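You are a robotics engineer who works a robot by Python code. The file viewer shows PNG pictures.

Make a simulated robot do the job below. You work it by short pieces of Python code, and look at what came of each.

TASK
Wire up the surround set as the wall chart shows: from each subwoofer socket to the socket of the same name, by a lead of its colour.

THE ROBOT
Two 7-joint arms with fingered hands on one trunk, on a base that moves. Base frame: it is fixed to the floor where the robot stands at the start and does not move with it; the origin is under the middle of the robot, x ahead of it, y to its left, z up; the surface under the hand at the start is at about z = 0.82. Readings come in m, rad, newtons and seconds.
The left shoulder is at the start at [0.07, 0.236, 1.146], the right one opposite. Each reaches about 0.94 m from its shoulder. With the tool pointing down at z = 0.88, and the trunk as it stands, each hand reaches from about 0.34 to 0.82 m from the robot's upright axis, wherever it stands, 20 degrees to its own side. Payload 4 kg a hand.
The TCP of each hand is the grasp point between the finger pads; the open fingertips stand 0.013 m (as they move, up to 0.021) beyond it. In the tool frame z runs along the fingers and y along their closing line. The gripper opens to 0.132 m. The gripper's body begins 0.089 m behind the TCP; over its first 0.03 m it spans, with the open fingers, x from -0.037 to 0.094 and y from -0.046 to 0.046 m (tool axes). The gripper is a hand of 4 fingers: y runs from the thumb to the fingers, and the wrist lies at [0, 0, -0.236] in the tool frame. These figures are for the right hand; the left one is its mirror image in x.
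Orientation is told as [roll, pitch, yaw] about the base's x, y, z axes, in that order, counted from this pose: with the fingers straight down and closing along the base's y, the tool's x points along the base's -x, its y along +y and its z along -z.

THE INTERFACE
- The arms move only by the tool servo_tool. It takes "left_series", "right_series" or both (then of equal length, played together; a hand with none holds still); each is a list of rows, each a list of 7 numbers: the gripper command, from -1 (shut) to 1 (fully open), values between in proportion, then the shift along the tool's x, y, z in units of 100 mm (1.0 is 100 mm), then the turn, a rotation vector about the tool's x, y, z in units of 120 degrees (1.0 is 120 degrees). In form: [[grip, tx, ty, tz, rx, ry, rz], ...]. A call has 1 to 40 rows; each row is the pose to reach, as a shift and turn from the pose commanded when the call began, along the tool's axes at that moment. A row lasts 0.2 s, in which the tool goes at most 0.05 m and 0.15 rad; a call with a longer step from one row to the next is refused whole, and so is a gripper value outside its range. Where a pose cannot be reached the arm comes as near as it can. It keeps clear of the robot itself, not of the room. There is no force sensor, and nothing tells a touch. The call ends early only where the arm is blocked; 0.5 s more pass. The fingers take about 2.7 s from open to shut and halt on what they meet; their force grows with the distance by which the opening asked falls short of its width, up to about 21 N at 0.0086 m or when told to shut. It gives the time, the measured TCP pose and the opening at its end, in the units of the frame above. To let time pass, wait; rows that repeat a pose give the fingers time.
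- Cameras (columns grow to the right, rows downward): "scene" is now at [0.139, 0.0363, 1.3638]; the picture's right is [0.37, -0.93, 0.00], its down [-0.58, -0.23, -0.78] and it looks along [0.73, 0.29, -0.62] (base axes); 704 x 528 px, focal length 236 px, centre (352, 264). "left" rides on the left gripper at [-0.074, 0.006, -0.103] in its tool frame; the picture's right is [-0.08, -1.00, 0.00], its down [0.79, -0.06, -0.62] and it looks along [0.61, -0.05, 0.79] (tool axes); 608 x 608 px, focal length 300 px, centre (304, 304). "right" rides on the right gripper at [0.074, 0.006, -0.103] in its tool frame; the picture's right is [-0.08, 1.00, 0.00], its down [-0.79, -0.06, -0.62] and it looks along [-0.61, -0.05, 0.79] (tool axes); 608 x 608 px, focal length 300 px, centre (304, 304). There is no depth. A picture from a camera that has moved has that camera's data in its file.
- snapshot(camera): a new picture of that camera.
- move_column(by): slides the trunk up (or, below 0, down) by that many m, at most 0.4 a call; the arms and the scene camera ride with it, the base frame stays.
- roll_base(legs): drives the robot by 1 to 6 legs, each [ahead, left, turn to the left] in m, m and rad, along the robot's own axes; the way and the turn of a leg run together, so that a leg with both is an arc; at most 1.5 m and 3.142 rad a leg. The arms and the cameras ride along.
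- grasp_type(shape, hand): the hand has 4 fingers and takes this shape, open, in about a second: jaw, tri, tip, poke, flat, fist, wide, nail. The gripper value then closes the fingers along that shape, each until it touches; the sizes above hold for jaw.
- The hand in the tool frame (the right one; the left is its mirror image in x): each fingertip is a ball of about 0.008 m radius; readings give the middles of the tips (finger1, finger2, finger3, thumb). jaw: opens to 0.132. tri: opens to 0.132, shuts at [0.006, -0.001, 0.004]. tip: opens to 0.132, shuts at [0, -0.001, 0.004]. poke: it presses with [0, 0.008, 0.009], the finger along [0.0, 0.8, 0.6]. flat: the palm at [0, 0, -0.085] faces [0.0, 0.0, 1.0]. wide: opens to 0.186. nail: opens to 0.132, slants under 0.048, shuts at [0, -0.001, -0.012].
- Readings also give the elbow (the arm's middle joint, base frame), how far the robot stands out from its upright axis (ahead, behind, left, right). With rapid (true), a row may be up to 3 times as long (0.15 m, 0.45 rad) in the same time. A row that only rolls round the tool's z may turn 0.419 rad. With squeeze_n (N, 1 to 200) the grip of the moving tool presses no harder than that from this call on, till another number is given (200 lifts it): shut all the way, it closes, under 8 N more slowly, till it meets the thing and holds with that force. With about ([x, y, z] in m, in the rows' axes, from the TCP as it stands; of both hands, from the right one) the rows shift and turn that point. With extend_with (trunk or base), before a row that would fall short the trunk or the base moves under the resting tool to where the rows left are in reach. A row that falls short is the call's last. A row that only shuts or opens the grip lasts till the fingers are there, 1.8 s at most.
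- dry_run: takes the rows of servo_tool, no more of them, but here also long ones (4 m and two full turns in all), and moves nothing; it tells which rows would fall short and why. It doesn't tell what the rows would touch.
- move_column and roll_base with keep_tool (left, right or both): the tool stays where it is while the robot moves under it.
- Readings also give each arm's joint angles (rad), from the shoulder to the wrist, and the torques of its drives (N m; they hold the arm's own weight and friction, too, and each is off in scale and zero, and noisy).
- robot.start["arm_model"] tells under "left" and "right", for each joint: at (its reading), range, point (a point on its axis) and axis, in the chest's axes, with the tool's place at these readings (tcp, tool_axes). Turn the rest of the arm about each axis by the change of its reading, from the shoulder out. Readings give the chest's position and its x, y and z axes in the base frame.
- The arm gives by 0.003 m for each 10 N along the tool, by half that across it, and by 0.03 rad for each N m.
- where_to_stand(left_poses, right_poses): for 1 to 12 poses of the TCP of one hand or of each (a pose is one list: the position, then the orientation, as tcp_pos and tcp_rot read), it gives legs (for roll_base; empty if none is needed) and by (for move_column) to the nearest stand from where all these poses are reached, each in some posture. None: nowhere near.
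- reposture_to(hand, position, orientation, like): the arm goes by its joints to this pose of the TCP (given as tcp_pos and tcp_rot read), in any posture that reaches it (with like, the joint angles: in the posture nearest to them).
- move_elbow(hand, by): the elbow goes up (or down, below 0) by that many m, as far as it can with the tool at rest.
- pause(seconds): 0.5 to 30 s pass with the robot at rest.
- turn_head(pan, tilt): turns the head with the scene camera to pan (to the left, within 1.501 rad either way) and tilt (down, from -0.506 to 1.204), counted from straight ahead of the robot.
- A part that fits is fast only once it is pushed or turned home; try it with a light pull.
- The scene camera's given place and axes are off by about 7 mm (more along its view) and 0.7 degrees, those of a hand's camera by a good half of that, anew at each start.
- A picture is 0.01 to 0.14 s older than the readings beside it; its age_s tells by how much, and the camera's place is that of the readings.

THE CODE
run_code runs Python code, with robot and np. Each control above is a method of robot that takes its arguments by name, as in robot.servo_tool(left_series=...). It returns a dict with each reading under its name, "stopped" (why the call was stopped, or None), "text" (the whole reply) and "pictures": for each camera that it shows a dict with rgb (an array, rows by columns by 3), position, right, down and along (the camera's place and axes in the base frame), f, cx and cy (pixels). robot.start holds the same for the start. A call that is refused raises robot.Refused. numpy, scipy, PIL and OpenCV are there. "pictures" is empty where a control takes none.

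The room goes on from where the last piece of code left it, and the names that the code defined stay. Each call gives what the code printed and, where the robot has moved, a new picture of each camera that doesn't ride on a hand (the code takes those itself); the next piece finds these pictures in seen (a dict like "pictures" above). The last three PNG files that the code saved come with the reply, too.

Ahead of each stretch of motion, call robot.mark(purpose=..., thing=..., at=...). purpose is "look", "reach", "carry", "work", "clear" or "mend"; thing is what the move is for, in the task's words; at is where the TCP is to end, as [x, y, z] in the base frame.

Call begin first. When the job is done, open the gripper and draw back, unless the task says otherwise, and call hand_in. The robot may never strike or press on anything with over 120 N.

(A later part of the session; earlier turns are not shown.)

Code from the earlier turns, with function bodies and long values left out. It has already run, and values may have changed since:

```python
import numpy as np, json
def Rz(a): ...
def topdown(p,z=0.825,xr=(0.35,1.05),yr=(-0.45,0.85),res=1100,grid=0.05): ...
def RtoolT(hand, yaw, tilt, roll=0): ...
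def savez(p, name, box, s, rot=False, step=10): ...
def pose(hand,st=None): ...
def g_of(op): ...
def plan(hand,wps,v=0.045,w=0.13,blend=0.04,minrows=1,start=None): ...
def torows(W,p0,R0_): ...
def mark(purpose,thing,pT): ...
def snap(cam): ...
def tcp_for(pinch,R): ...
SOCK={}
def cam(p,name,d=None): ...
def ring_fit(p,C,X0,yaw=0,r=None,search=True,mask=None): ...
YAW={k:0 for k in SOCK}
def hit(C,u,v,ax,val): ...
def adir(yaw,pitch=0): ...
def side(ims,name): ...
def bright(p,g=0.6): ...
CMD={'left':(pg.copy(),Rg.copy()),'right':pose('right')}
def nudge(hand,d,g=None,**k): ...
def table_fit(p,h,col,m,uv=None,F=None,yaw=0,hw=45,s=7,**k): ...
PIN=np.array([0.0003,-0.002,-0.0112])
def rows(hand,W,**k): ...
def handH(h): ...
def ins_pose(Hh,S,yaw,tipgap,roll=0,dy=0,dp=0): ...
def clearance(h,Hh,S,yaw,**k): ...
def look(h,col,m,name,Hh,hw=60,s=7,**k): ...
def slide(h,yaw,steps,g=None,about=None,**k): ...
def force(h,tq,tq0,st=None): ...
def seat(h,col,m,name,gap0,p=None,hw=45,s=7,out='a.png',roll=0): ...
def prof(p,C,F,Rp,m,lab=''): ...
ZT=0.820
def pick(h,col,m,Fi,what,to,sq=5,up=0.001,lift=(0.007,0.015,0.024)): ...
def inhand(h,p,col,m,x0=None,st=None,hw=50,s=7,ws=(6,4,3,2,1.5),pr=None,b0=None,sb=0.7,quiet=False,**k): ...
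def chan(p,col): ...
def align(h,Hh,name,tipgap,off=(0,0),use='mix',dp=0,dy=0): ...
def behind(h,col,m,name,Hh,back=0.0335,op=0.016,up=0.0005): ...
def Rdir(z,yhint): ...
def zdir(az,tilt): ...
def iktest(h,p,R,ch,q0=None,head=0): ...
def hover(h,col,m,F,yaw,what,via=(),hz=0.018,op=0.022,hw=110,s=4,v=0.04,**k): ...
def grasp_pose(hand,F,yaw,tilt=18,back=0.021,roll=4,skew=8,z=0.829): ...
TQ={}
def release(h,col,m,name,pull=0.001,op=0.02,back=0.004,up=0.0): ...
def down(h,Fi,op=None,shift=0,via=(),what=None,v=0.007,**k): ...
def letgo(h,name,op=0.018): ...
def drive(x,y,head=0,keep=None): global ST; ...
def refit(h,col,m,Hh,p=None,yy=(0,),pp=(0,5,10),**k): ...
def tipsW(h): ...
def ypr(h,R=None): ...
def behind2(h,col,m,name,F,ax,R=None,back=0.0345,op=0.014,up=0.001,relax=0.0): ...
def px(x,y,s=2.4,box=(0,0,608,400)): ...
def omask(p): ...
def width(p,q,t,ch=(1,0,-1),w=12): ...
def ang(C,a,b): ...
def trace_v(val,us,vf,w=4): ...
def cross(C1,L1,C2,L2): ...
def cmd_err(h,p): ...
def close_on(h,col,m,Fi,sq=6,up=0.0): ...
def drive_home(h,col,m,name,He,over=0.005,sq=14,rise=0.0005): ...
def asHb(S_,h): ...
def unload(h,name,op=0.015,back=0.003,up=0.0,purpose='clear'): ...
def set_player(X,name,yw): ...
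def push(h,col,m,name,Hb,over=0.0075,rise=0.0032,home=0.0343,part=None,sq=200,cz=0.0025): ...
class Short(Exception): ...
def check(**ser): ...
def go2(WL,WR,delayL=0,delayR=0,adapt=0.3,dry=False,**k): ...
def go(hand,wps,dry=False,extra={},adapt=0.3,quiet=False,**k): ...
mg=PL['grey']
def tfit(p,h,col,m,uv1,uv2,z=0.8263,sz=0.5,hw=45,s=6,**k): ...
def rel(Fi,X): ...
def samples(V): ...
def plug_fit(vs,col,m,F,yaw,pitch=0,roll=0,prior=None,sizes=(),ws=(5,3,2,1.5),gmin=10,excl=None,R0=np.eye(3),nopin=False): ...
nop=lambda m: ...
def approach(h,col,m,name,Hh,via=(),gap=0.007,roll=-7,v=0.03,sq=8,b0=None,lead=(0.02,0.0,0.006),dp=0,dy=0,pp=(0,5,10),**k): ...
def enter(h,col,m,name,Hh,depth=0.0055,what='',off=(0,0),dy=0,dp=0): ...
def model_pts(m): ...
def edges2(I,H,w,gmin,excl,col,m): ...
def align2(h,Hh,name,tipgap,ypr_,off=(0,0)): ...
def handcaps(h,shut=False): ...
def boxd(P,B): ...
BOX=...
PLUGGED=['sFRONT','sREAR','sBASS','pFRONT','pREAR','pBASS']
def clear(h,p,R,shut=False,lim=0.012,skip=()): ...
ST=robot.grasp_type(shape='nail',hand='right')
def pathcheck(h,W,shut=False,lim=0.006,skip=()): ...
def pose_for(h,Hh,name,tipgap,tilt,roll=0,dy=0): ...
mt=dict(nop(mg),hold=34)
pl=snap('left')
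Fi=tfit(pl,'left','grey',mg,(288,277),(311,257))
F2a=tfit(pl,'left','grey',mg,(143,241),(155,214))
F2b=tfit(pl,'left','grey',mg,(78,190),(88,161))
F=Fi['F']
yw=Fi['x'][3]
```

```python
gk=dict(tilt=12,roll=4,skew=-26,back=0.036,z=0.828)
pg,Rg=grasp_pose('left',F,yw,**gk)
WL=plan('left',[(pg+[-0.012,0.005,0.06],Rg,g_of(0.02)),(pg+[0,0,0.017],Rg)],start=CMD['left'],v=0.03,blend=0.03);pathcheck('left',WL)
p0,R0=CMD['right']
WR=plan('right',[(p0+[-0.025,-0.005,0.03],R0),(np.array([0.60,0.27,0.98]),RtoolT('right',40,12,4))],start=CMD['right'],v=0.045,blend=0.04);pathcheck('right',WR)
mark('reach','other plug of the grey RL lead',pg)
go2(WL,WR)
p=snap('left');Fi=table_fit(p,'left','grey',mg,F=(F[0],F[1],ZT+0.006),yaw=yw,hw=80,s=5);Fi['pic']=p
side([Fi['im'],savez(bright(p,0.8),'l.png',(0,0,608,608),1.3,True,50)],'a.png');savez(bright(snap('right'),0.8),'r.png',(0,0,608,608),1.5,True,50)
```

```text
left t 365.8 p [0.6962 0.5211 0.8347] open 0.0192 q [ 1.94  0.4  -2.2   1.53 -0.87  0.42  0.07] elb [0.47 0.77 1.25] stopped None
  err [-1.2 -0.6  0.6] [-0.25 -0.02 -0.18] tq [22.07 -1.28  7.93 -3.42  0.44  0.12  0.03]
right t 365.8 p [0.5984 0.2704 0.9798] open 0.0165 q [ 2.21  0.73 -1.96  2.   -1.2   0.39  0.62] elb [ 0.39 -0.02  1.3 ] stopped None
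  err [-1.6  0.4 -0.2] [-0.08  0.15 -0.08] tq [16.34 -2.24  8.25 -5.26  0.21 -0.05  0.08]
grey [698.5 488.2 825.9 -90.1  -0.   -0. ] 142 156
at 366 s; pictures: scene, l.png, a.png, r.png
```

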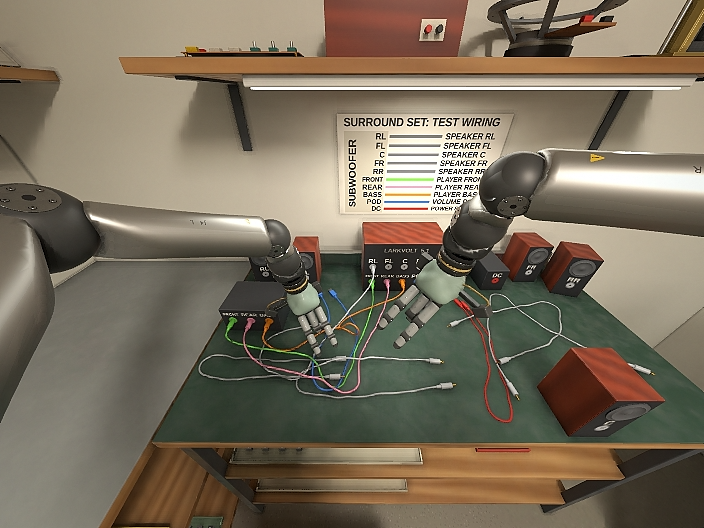

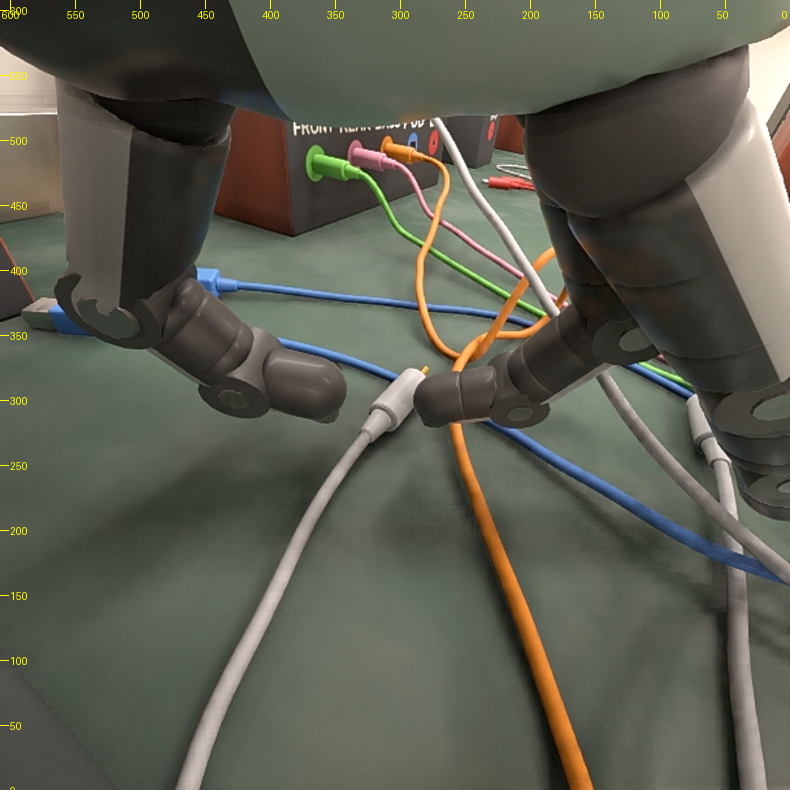

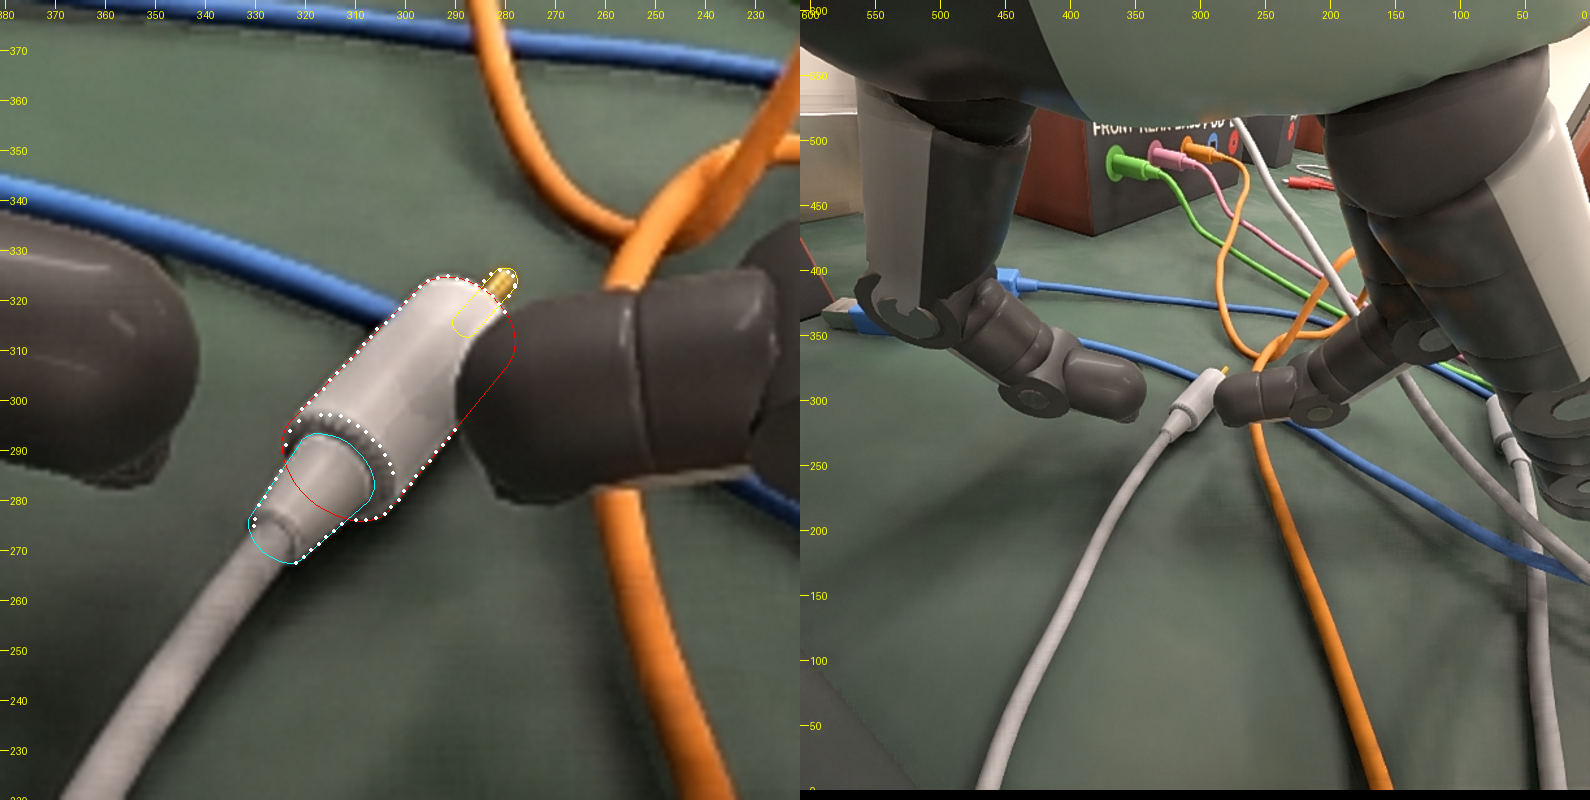

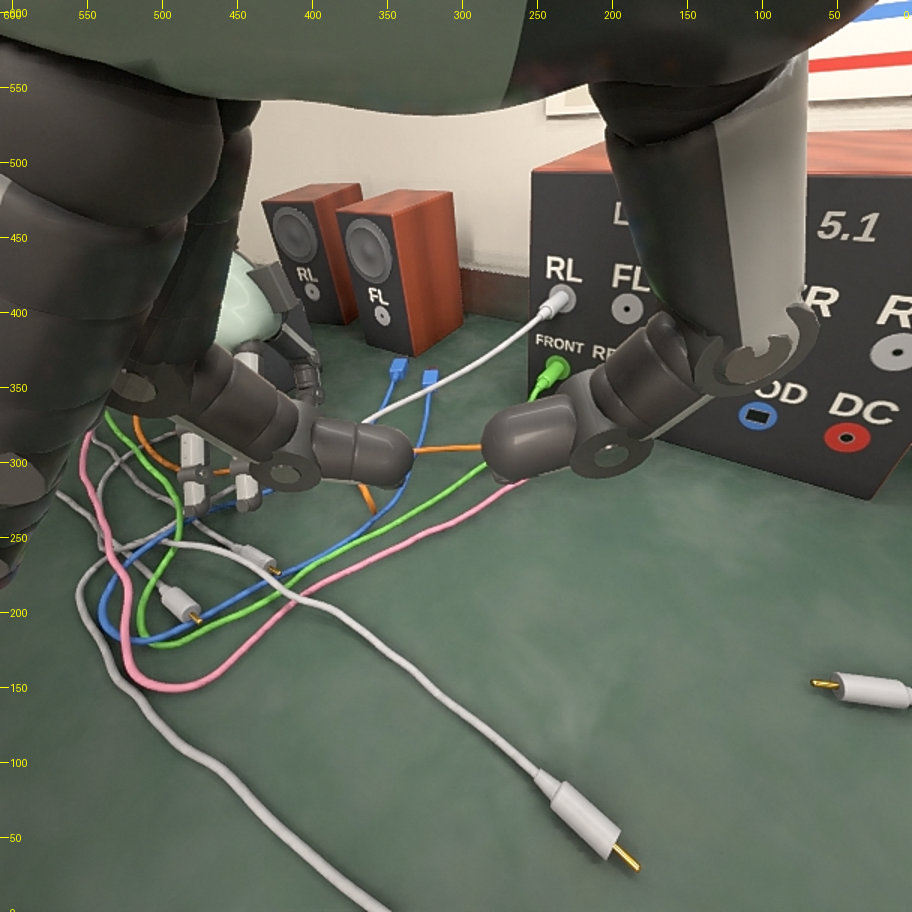

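```python
gk['back']=0.0345
down('left',Fi,op=0.018,**gk)
Ht=close_on('left','grey',mt,Fi,sq=7)
print(tipsW('left').round(4))
```

```text
err [ 0.8 -0.8  1. ] [-0.25  0.1  -0.42] tq [20.63 -1.66  6.89 -3.04  0.5   0.08 -0.05]
  tips z [0.833  0.8307 0.8422 0.8296]
t 368.5 err [ 0.6 -2.   2. ] [-0.2   0.   -0.39] open 0.0011 [-0.0002  0.0069 -0.0112  0.0002 -0.0124 -0.0131] tq [21.27 -1.06  7.12 -2.96  0.17  0.23  0.03]
inhand [ 33.   -2.    1.3 -10.3  -5.2  -0. ] b 33.6 tips off [-1.2  7.7] 87 93 sd [0.54 0.05 0.46 0.24 0.41]
[[0.602  0.4981 0.828 ]
 [0.6927 0.5175 0.8308]
 [0.6227 0.4587 0.838 ]
 [0.7102 0.5259 0.8313]]
at 369 s; pictures: scene, a.png
```

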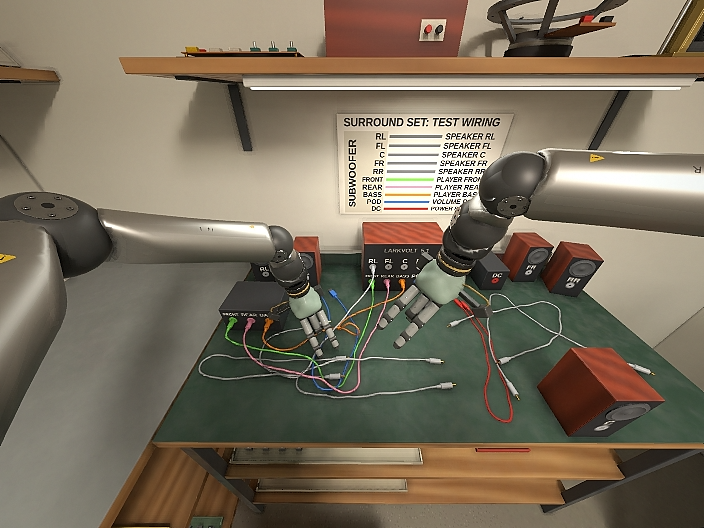

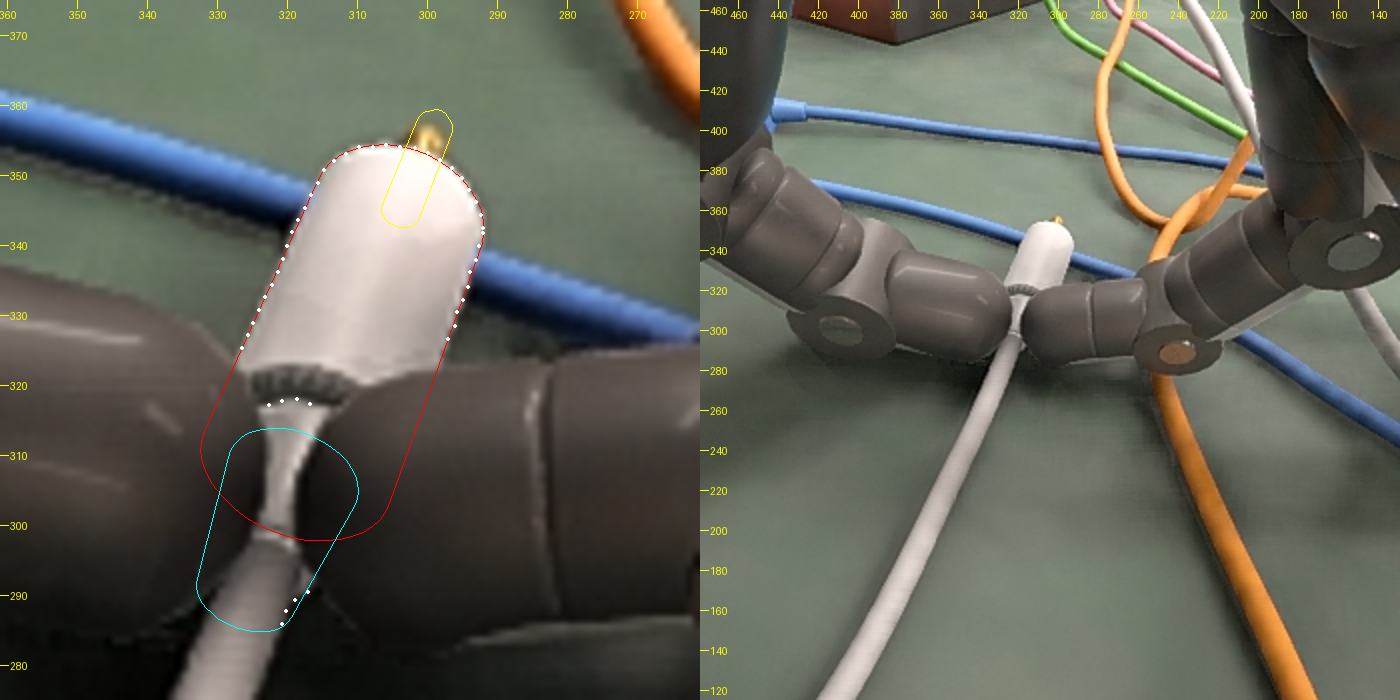

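```python
Ht=refit('left','grey',mt,dict(x=np.array([33.5,-2,0.,-10.5,-12,0.])),p=Ht['pic'],pp=(0,),ws=(2.5,2,1.5)) if False else inhand('left',Ht['pic'],'grey',mt,np.array([33.5,-2,0.,-10.5,-12,0.]),ws=(2.5,2,1.5))
im0=Ht['im']
p,R=CMD['left'];mark('carry','grey lead to speaker RL',SOCK['RL']-adir(11.6)*0.05)
rows('left',[(p+[0,0,0.001],R,-1),(p+[0,-0.001,0.006],R,-1),(p+[0.002,-0.003,0.014],R,-1),(p+[0.004,-0.004,0.024],Rz(0.05)@R,-1)],squeeze_n=16)
Ht=refit('left','grey',mt,Ht,pp=(0,4),yy=(0,4),ws=(3,2,1.5)) if False else refit('left','grey',mt,Ht,pp=(0,4),yy=(0,4))
```

```text
inhand [ 32.3  -1.8   1.5  -7.7 -11.5  -0. ] b 33.6 tips off [0.2 3.9] 92 92 sd [0.54 0.05 0.47 0.28 0.31]
t 370.6 err [-0.9  0.9  0.1] [-0.28  0.01 -0.41] open 0.0 [-0.0003  0.0067 -0.0106  0.0002 -0.0124 -0.0131] tq [23.41 -0.26  8.25 -3.09  0.34  0.15 -0.01]
inhand [ 33.6   0.9   0.5  -3.1 -10.4  -0. ] b 34.9 tips off [0.1 5.1] 91 91 sd [0.61 0.06 0.52 0.31 0.32]
at 371 s; pictures: scene, a.png
```

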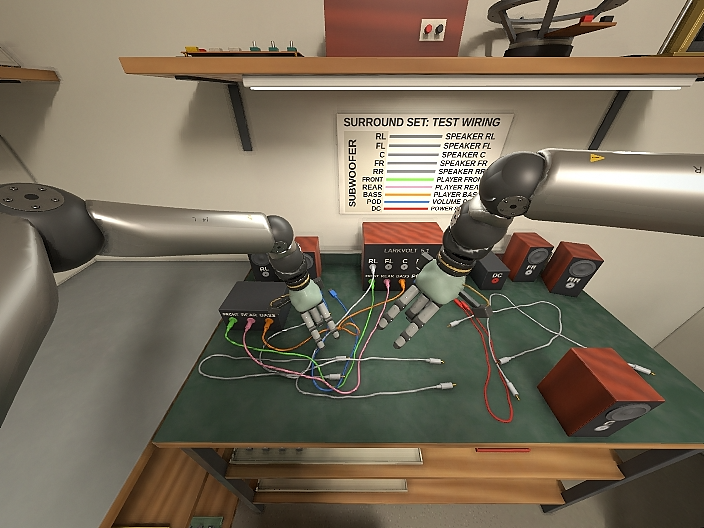

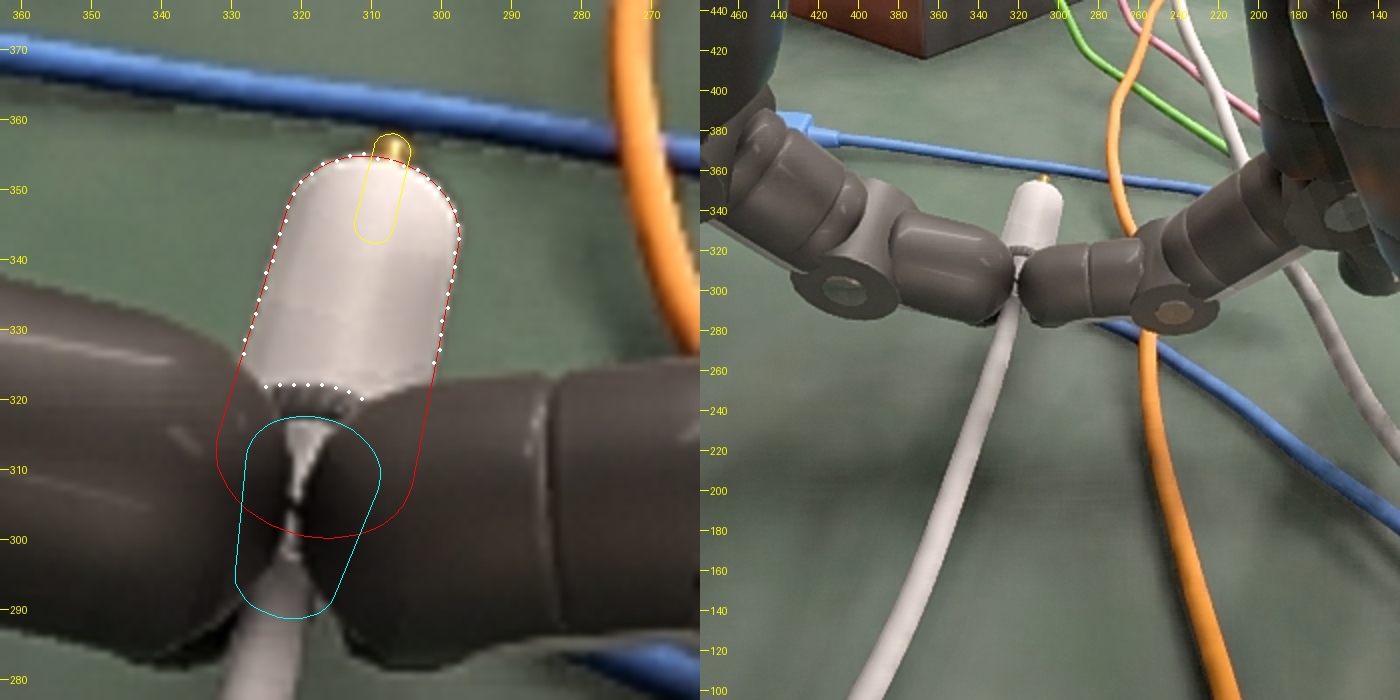

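```python
p,R=CMD['left'];print(ypr('left'),p)
p1,R1_=ins_pose(Ht,SOCK['RL'],YAW['RL'],0.006,roll=-10);print(p1,ypr('left',R1_),clear('left',p1,R1_,True,lim=0.012))
wps=[(np.array([0.745,0.515,0.885]),RtoolT('left',-25,11,-5)),(np.array([0.795,0.57,0.91]),RtoolT('left',5,11,-8)),(np.array([0.815,0.66,0.918]),RtoolT('left',14,11,-10)),(p1+[-0.002,0.004,0.045],R1_)]
W=plan('left',wps,start=CMD['left'],v=0.035,blend=0.04);pathcheck('left',W,True,lim=0.01);print(len(W))
go('left',wps,v=0.035,blend=0.04,extra=dict(squeeze_n=16))
Ht=refit('left','grey',mt,Ht,pp=(-4,0,4),yy=(0,5));savez(bright(Ht['pic'],0.8),'l.png',(0,0,608,608),1.5,True,50)
G=ring_fit(Ht['pic'],cam(Ht['pic'],'left'),SOCK['RL'],YAW['RL'],search=8);print(G['X'],G['share'])
```

```text
[-61.6  12.2  -4.1] [0.7027 0.5159 0.8414]
[0.8407 0.7028 0.859 ] [ 14.7   9.9 -10.5] ['thumb-player 1', 'front-FLs 11']
  row 9 [0.795 0.582 0.91 ] ['thumb-player 7']
  row 10 [0.805 0.614 0.914] ['thumb-player 10']
  row 12 [0.824 0.678 0.913] ['front-FLs -4']
  row 13 [0.834 0.697 0.907] ['front-FLs 5']
15
left t 374.0 p [0.8412 0.7069 0.9034] open 0.0 q [ 1.87  0.45 -2.12  0.89 -1.13  0.49  0.8 ] elb [0.48 0.78 1.23] stopped None
  err [ 2.5  0.1 -0.6] [-0.2  -0.17 -0.51] tq [26.07 -1.23  6.35 -4.73  0.94 -0.43  0.19]
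inhand [30.2  2.   7.  -1.8 -4.3  0. ] b 30.4 tips off [-1.2  2.1] 71 85 sd [0.62 0.08 0.52 0.37 0.49]
[0.8823 0.7092 0.8675] 0.19444444444444445
at 374 s; pictures: scene, a.png, l.png
```

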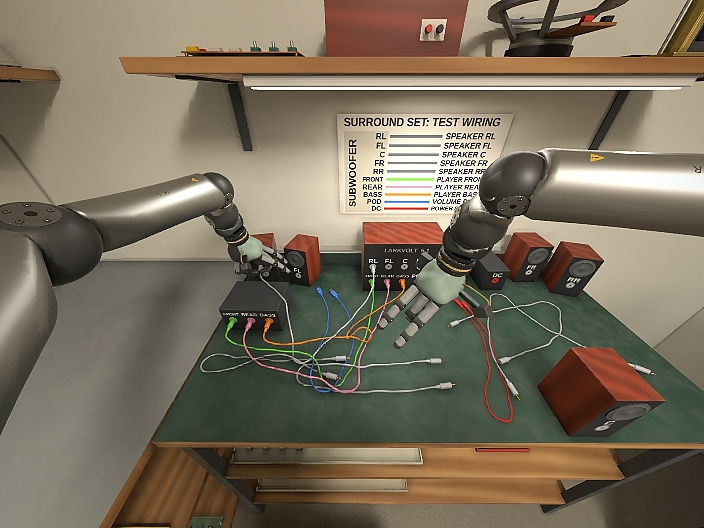

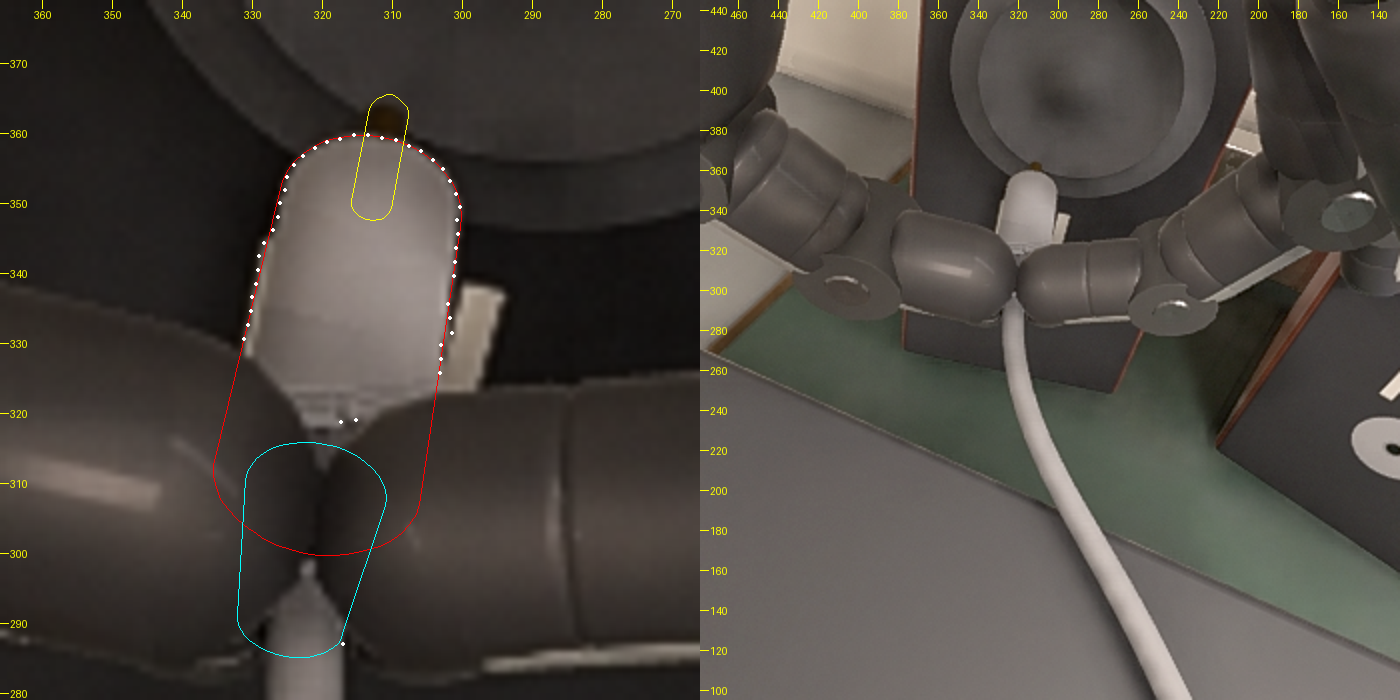

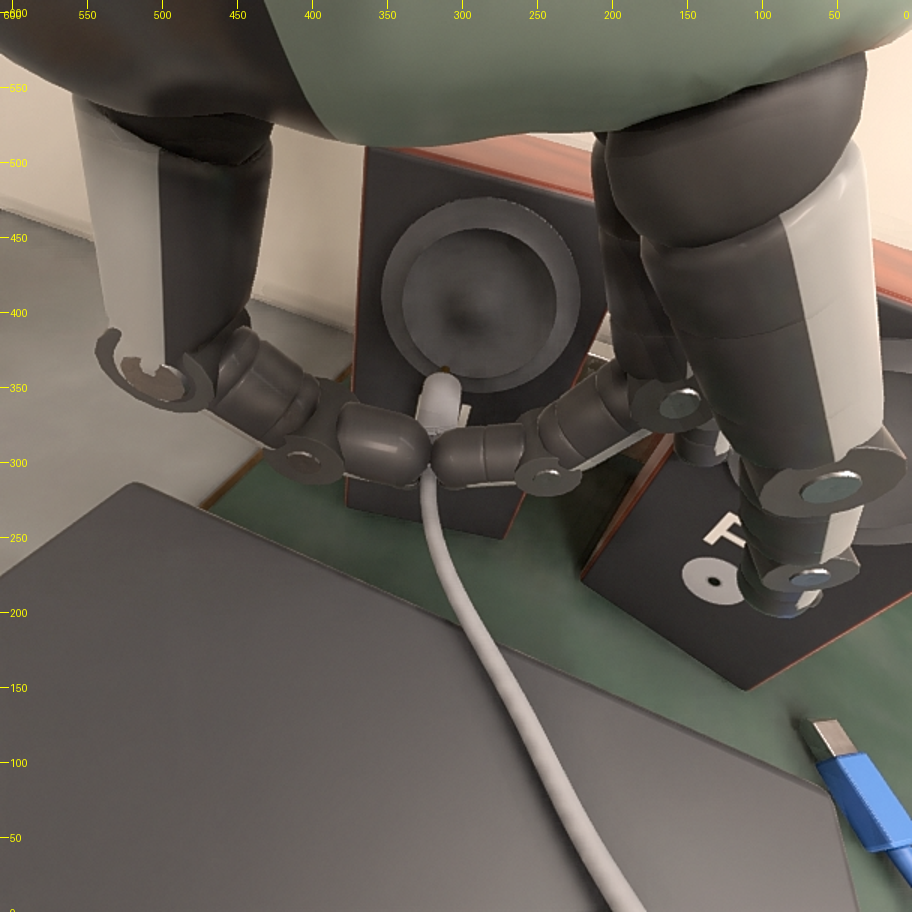

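```python
pic=Ht['pic'];C=cam(pic,'left')
A=hit(C,221,222,2,0.82);B=hit(C,112,148,2,0.82);print('FL',A,B,np.linalg.norm(A-B),np.degrees(np.arctan2(*(A-B)[[1,0]]))-90,(A+B)/2)
A=hit(C,377,270,2,0.82);B=hit(C,273,249,2,0.82);print('RL',A,B,np.linalg.norm(A-B),np.degrees(np.arctan2(*(A-B)[[1,0]]))-90,(A+B)/2)
A=hit(C,520,287,2,0.906);B=hit(C,53,80,2,0.906);print('player rear',A,B,np.linalg.norm(A-B))
print(tipsW('left').round(4),ST['left_fingertips'])
ps=snap('scene');savez(ps,'s.png',(190,200,420,400),5,False,20)
```

```text
FL [0.8922 0.6401 0.82  ] [0.8693 0.5662 0.82  ] 0.0773705139515407 -17.212379426977023 [0.8808 0.6031 0.82  ]
RL [0.8802 0.7559 0.82  ] [0.8978 0.6807 0.82  ] 0.0772983881146977 13.108798941701338 [0.889  0.7183 0.82  ]
player rear [0.8001 0.7695 0.906 ] [0.797  0.6155 0.906 ] 0.1540298904809284
[[0.8384 0.6208 0.9151]
 [0.8402 0.7019 0.9149]
 [0.8819 0.6375 0.9188]
 [0.8361 0.7184 0.9134]] [[-0.0241, 0.0835, -0.0002], [-0.0003, 0.0067, -0.0106], [0.0223, 0.0788, 0.0032], [0.0, -0.0103, -0.0123]]
at 374 s; pictures: s.png
```

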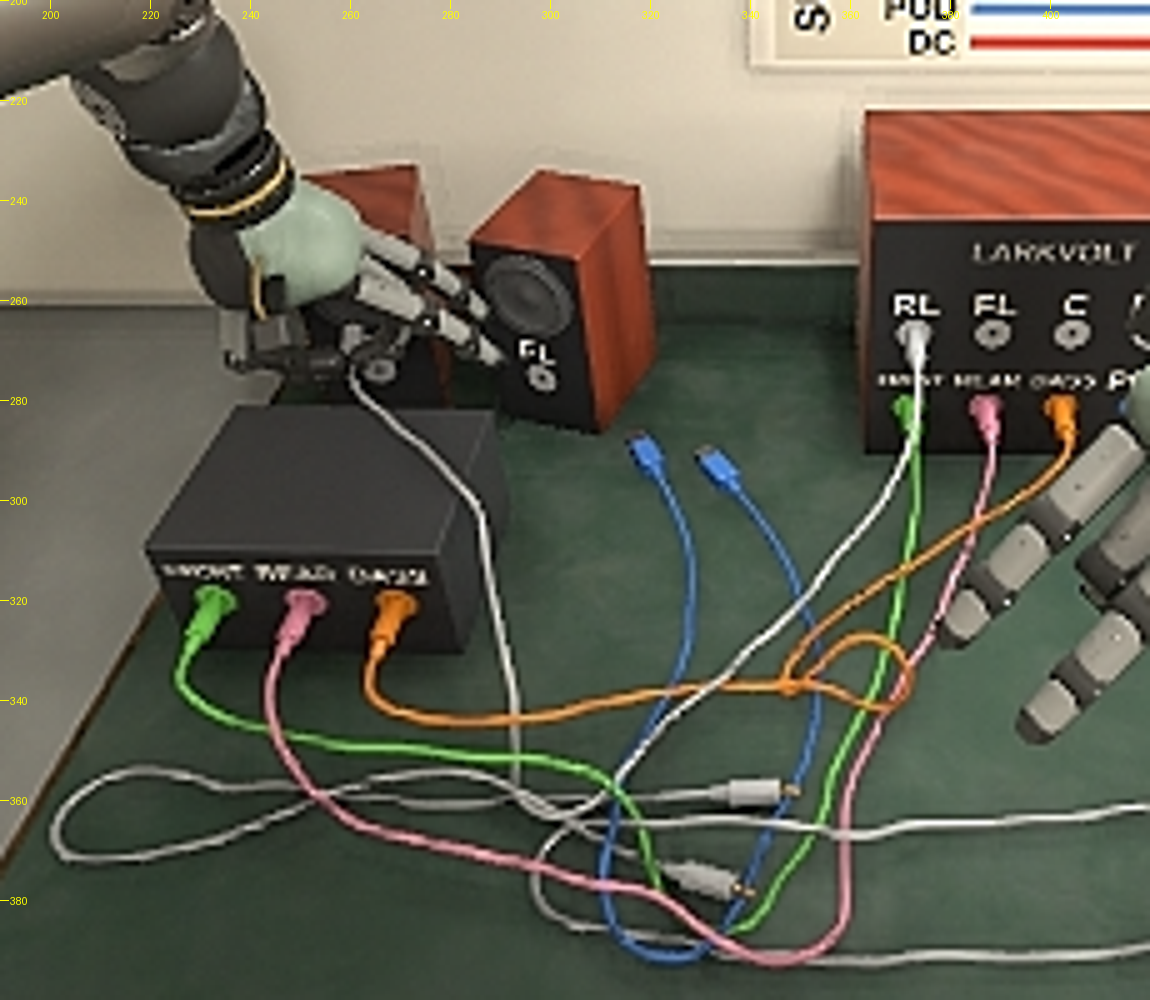

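```python
SOCK['FL']=np.array([0.8808,0.6031,0.8648]);YAW['FL']=-17.2;BOX['FLs']=((0.8808,0.6031),-17.2,0.1,0.079,0.968)
SOCK['RL']=np.array([0.889,0.7178,0.865]);YAW['RL']=12.4;BOX['RLs']=((0.889,0.7178),12.4,0.1,0.079,0.968)
Ht=inhand('left',pic,'grey',mt,np.array([33.,1.5,3.,-2,-8,0.]),ws=(3,2,1.5),b0=34.0);Ht['im'].save('a.png')
p,R=CMD['left']
for dy,rl in [(-8,-10),(-10,-10),(-10,-16),(-12,-10)]:
    p1,R1_=ins_pose(Ht,SOCK['RL'],YAW['RL'],0.005,roll=rl,dy=dy);p2,_=ins_pose(Ht,SOCK['RL'],YAW['RL'],-0.004,roll=rl,dy=dy)
    print(dy,rl,p1,ypr('left',R1_),clear('left',p1,R1_,True,lim=0.012),clear('left',p2,R1_,True,lim=0.012))
print(clear('left',*pose('left'),True,lim=0.012))
```

```text
inhand [32.8  2.2  4.6 -2.  -6.3 -0. ] b 33.3 tips off [-1.6  3.2] 73 87 sd [0.47 0.07 0.4  0.37 0.35]
-8 -10 [0.8416 0.7087 0.8576] [  6.4   5.9 -10.2] ['front-FLs 8', 'rear-player 12'] ['front-FLs 1', 'palm1-RLs 8']
-10 -10 [0.8413 0.7102 0.8576] [  4.4   5.9 -10.2] ['front-FLs 11', 'rear-player 9'] ['front-FLs 3', 'palm1-RLs 7']
-10 -16 [0.8413 0.7094 0.8581] [  4.5   5.7 -16.2] ['front-FLs 12', 'rear-player 11'] ['front-FLs 4', 'palm0-RLs 11', 'palm1-RLs 7']
-12 -10 [0.8411 0.7117 0.8576] [  2.4   5.9 -10.2] ['rear-player 7'] ['front-FLs 6', 'palm1-RLs 5']
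['front-FLs 1']
at 374 s; pictures: a.png
```

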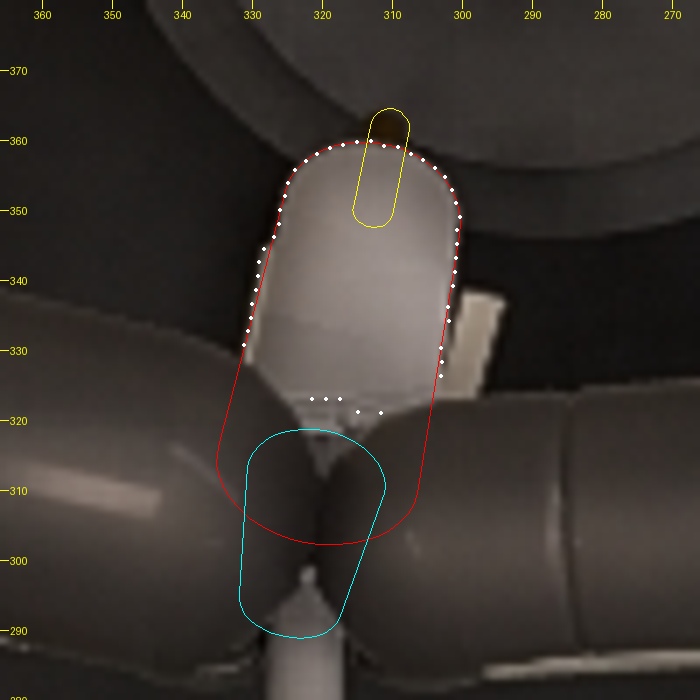

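```python
def guard(h,W,shut=False,lim=0.002,ok=(),skip=()):
    bad=[]
    for i,w in enumerate(W):
        sh=shut if shut is not None else w[2]<-0.98
        c=[s_ for s_ in clear(h,w[0],w[1],sh,lim,skip) if 'table' not in s_ and not any(o in s_ for o in ok)]
        if c: bad.append((i,w[0].round(3),c))
    if bad: raise Exception('path not clear: %s'%bad)
p1,R1_=ins_pose(Ht,SOCK['RL'],YAW['RL'],0.006,roll=-12,dy=-10,dp=4)
wps=[(p1+[-0.003,0,0.032],R1_),(p1,R1_)]
W=plan('left',wps,start=CMD['left'],v=0.018,w=0.09,blend=0.01);pathcheck('left',W,True,lim=0.008);guard('left',W[1:],True)
go('left',wps,v=0.018,w=0.09,blend=0.01,extra=dict(squeeze_n=16));print(ypr('left'))
Ha=look('left','grey',mt,'RL',refit('left','grey',mt,Ht,pp=(-10,-5,0),yy=(0,5),b0=34.0),b0=34.0,sb=1.2,ws=(3,2,1.5));savez(bright(Ha['pic'],0.8),'l.png',(0,0,608,608),1.5,True,50)
```

```text
row 0 [0.839 0.707 0.901] ['front-FLs 4']
  row 4 [0.84 0.71 0.86] ['rear-player 6']
  row 5 [0.841 0.71  0.855] ['rear-player 4']
left t 375.7 p [0.8407 0.7075 0.8555] open 0.0 q [ 1.8   0.43 -2.22  0.83 -0.98  0.62  0.65] elb [0.48 0.78 1.2 ] stopped None
  err [-0.2 -2.2  0.7] [ 0.02  0.3  -0.2 ] tq [24.28 -0.16  4.63 -4.96  0.51 -0.62  0.05]
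[  3.5   9.6 -12.3]
inhand [32.8  3.3  1.8  1.7 -8.4 -0. ] b 33.9 tips off [0.  4.4] 69 70 sd [0.44 0.07 0.37 0.39 0.38]
inhand [32.7  3.2  2.6  1.6 -7.4 -0. ] b 33.6 tips off [0.1 4.1] 67 70 sd [0.51 0.07 0.42 0.36 0.4 ]
ring [0.8877 0.7169 0.864 ] share 0.82 | tip->hole by size [ 5.1 -0.5  2.4] by plane [ 6.6 -0.7  1.5] plug yaw/pitch [-6.9  1.8]
at 376 s; pictures: scene, a.png, l.png
```

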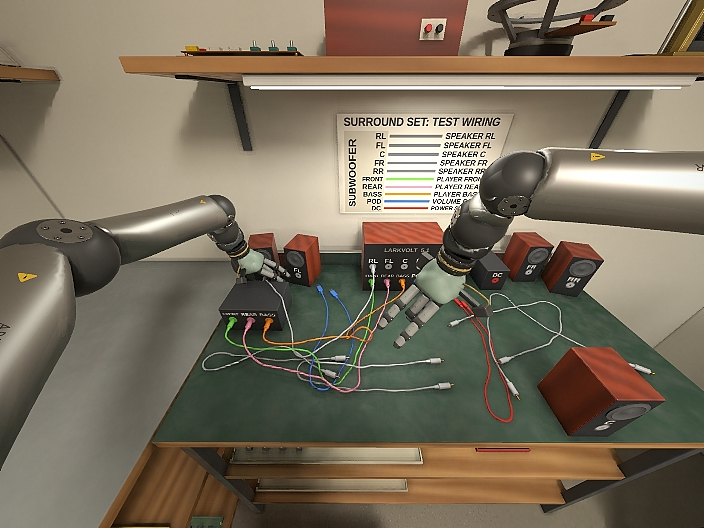

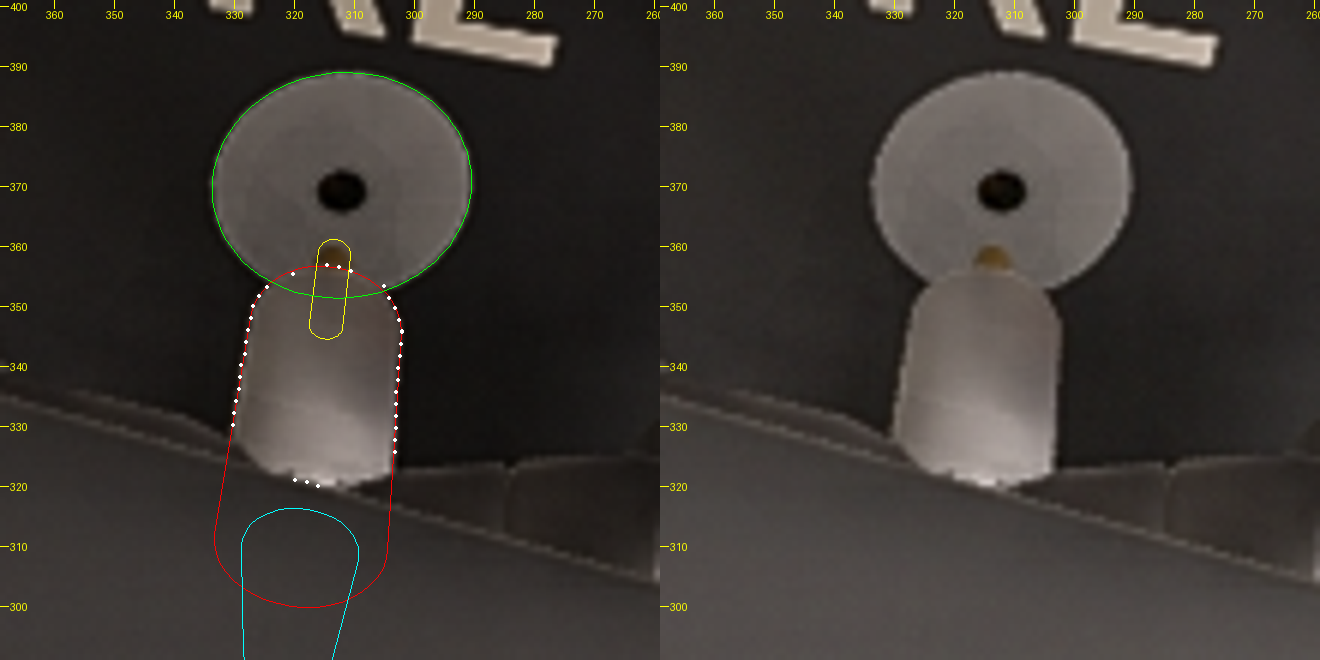

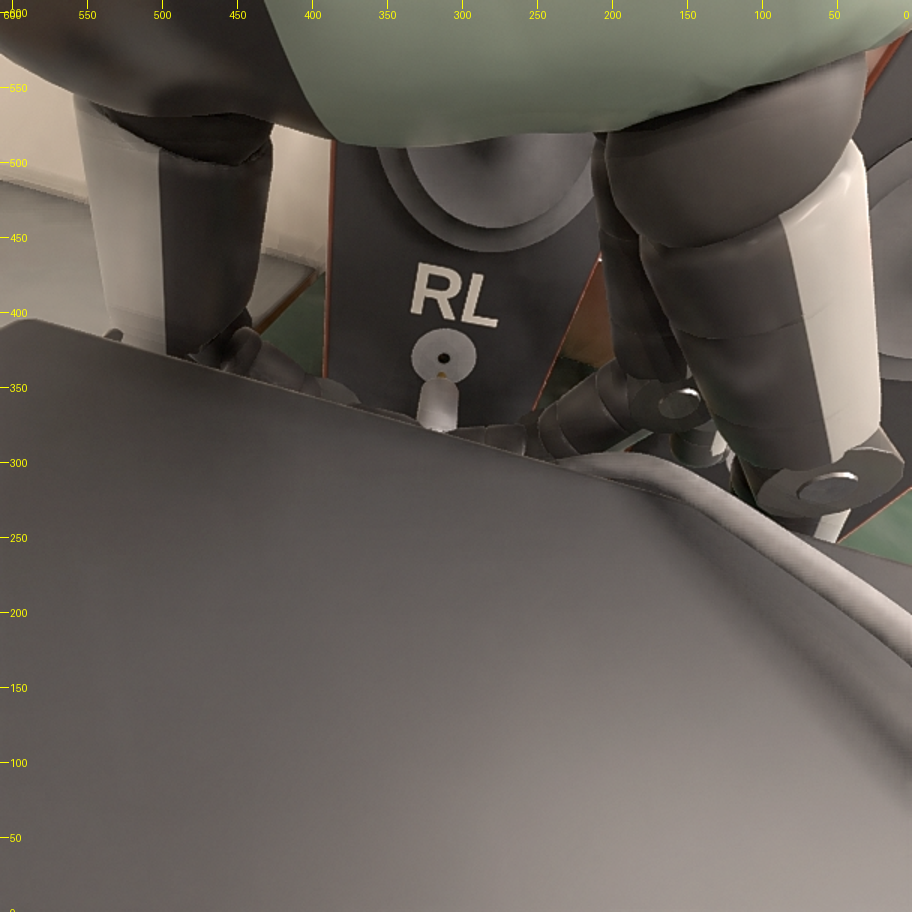

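```python
h='left';a=adir(YAW['RL'])
p1,R1_,e=align2(h,Ha,'RL',0.003,(4.0,9.0,-12.3),off=(0,0.2));print(e)
mark('work','grey plug into speaker RL',p1+a*0.02);TQ[h]=np.array(ST[h+'_joint torques'])
d=adir(9)
W=plan(h,[(p1,R1_)],start=CMD[h],v=0.006,w=0.04)+[(p1+d*t,R1_,-1) for t in (0.0025,0.005,0.0075,0.0095)]
pathcheck(h,W,True,lim=0.005)
rows(h,W);print(force(h,ST[h+'_joint torques'],TQ[h]))
He=look(h,'grey',mt,'RL',Ha,b0=34.0,sb=1.2,ws=(4,3,2,1.5))
```

```text
[-6.5  1.2]
  row 4 [0.85  0.71  0.858] ['front-FLs 3']
  row 5 [0.852 0.71  0.858] ['front-FLs 1']
t 377.7 err [-1.3 -0.4 -1. ] [-0.02  0.06  0.02] open 0.0 [ 0.0002  0.0056 -0.0112  0.0003 -0.0114 -0.013 ] tq [26.08 -0.57  3.74 -6.92  1.64 -1.18 -0.03]
[4.8 0.4 0.8]
inhand [32.7  3.3  4.3  1.7 -6.7 -0. ] b 33.4 tips off [0.6 4. ] 54 59 sd [0.54 0.11 0.45 0.42 0.39]
ring [0.8873 0.7173 0.8649] share 0.76 | tip->hole by size [-4.   0.2 -0.7] by plane [-2.2 -0.2 -1.9] plug yaw/pitch [-6.1  2.2]
at 378 s; pictures: scene, a.png
```

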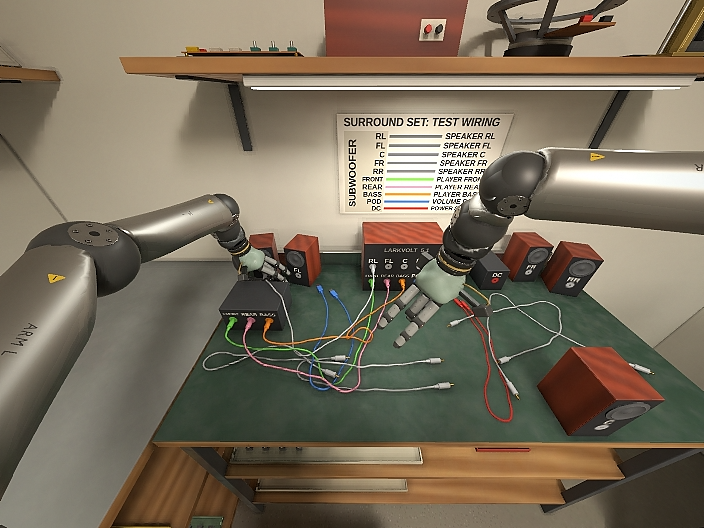

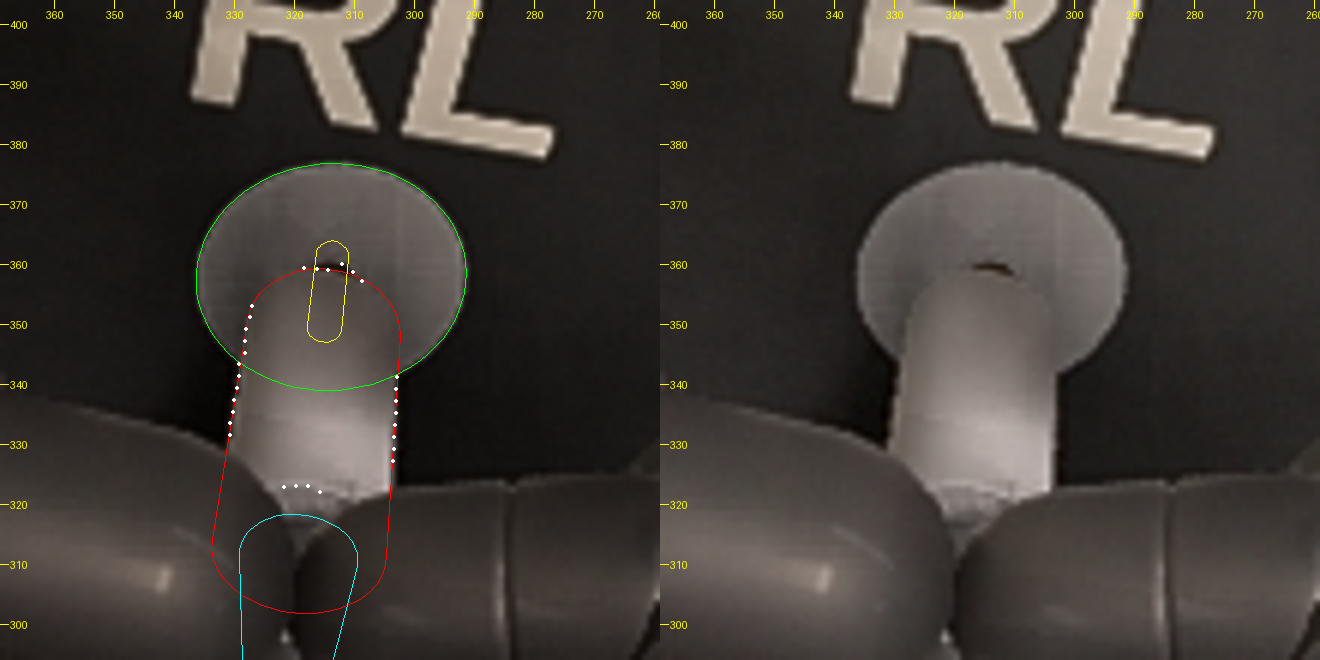

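```python
SOCK['RL']=np.array([0.8880,0.7172,0.8648]);BOX['RLs']=((0.888,0.7172),12.4,0.1,0.079,0.968)
p,R=CMD[h];P=lambda x,y,z,yw,t=9,r=-3:(tcp_for([x,y,z],RtoolT(h,yw,t,r)),RtoolT(h,yw,t,r))
print(p+R@PIN)
W1=[(p-adir(7)*t,R,-1) for t in (0.004,0.008,0.011)]
st=W1[-1][:2]
W2=plan(h,[P(0.836,0.720,0.884,12,9,-6),P(0.837,0.714,0.888,27)],start=st,v=0.014,w=0.10,blend=0.004)
W3=plan(h,[P(0.837,0.682,0.888,27)],start=W2[-1][:2],v=0.008)
pathcheck(h,W1+W2,True,lim=0.006);print('--');pathcheck(h,W3,True,lim=0.006);print(len(W1+W2+W3))
```

```text
[0.8506 0.7144 0.8684]
  row 0 [0.848 0.71  0.858] ['front-FLs 5']
  row 6 [0.839 0.715 0.875] ['thumb-player 4', 'front-FLs 3']
  row 7 [0.839 0.714 0.876] ['thumb-player 2', 'front-FLs 2']
  row 8 [0.839 0.713 0.877] ['thumb-player 1', 'front-FLs 4']
  row 9 [0.839 0.712 0.877] ['thumb-player 0', 'front-FLs 5']
--
  row 0 [0.839 0.709 0.877] ['thumb-player 0', 'front-FLs 2']
  row 1 [0.839 0.703 0.877] ['thumb-player 0', 'front-FLs -4']
  row 2 [0.839 0.696 0.877] ['thumb-player 0', 'front-FLs -11']
  row 3 [0.839 0.688 0.877] ['thumb-player 1', 'front-FLs -14']
  row 4 [0.839 0.683 0.877] ['thumb-player 1', 'front-FLs -16']
  row 5 [0.839 0.68  0.877] ['thumb-player 1', 'front-FLs -17']
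16
at 378 s; pictures: none, as the robot has not moved
```

```python
W2=plan(h,[P(0.836,0.7215,0.889,11,8,-5),P(0.8375,0.716,0.895,27,8,-2)],start=st,v=0.014,w=0.10,blend=0.004)
W3=plan(h,[P(0.8375,0.682,0.895,27,8,-2)],start=W2[-1][:2],v=0.008)
pathcheck(h,W1+W2,True,lim=0.006);guard(h,W1+W2,True);guard(h,W3,True,ok=('front-FLs',))
mark('mend','speaker FL pushed back to its place',W3[-1][0])
W=W1+W2+W3;check(left_series=torows(W,*CMD[h]));rows(h,W)
pic=snap('left');savez(bright(pic,0.7),'l.png',(0,0,608,608),1.8,True,20);savez(snap('scene'),'s.png',(190,200,420,400),5,False,20)
```

```text
row 0 [0.848 0.71  0.858] ['front-FLs 5']
  row 6 [0.839 0.717 0.88 ] ['front-FLs 4']
  row 7 [0.839 0.716 0.882] ['front-FLs 4']
  row 8 [0.84  0.715 0.883] ['thumb-player 6', 'front-FLs 6']
  row 9 [0.84  0.714 0.884] ['thumb-player 5']
t 381.5 err [ 0.2  1.9 -1.5] [-0.28 -0.05  0.6 ] open 0.0 [ 0.0004  0.0058 -0.0103  0.0001 -0.0106 -0.0123] tq [26.27 -3.78  5.15 -3.54  0.84  0.75 -0.18]
at 382 s; pictures: scene, l.png, s.png
```

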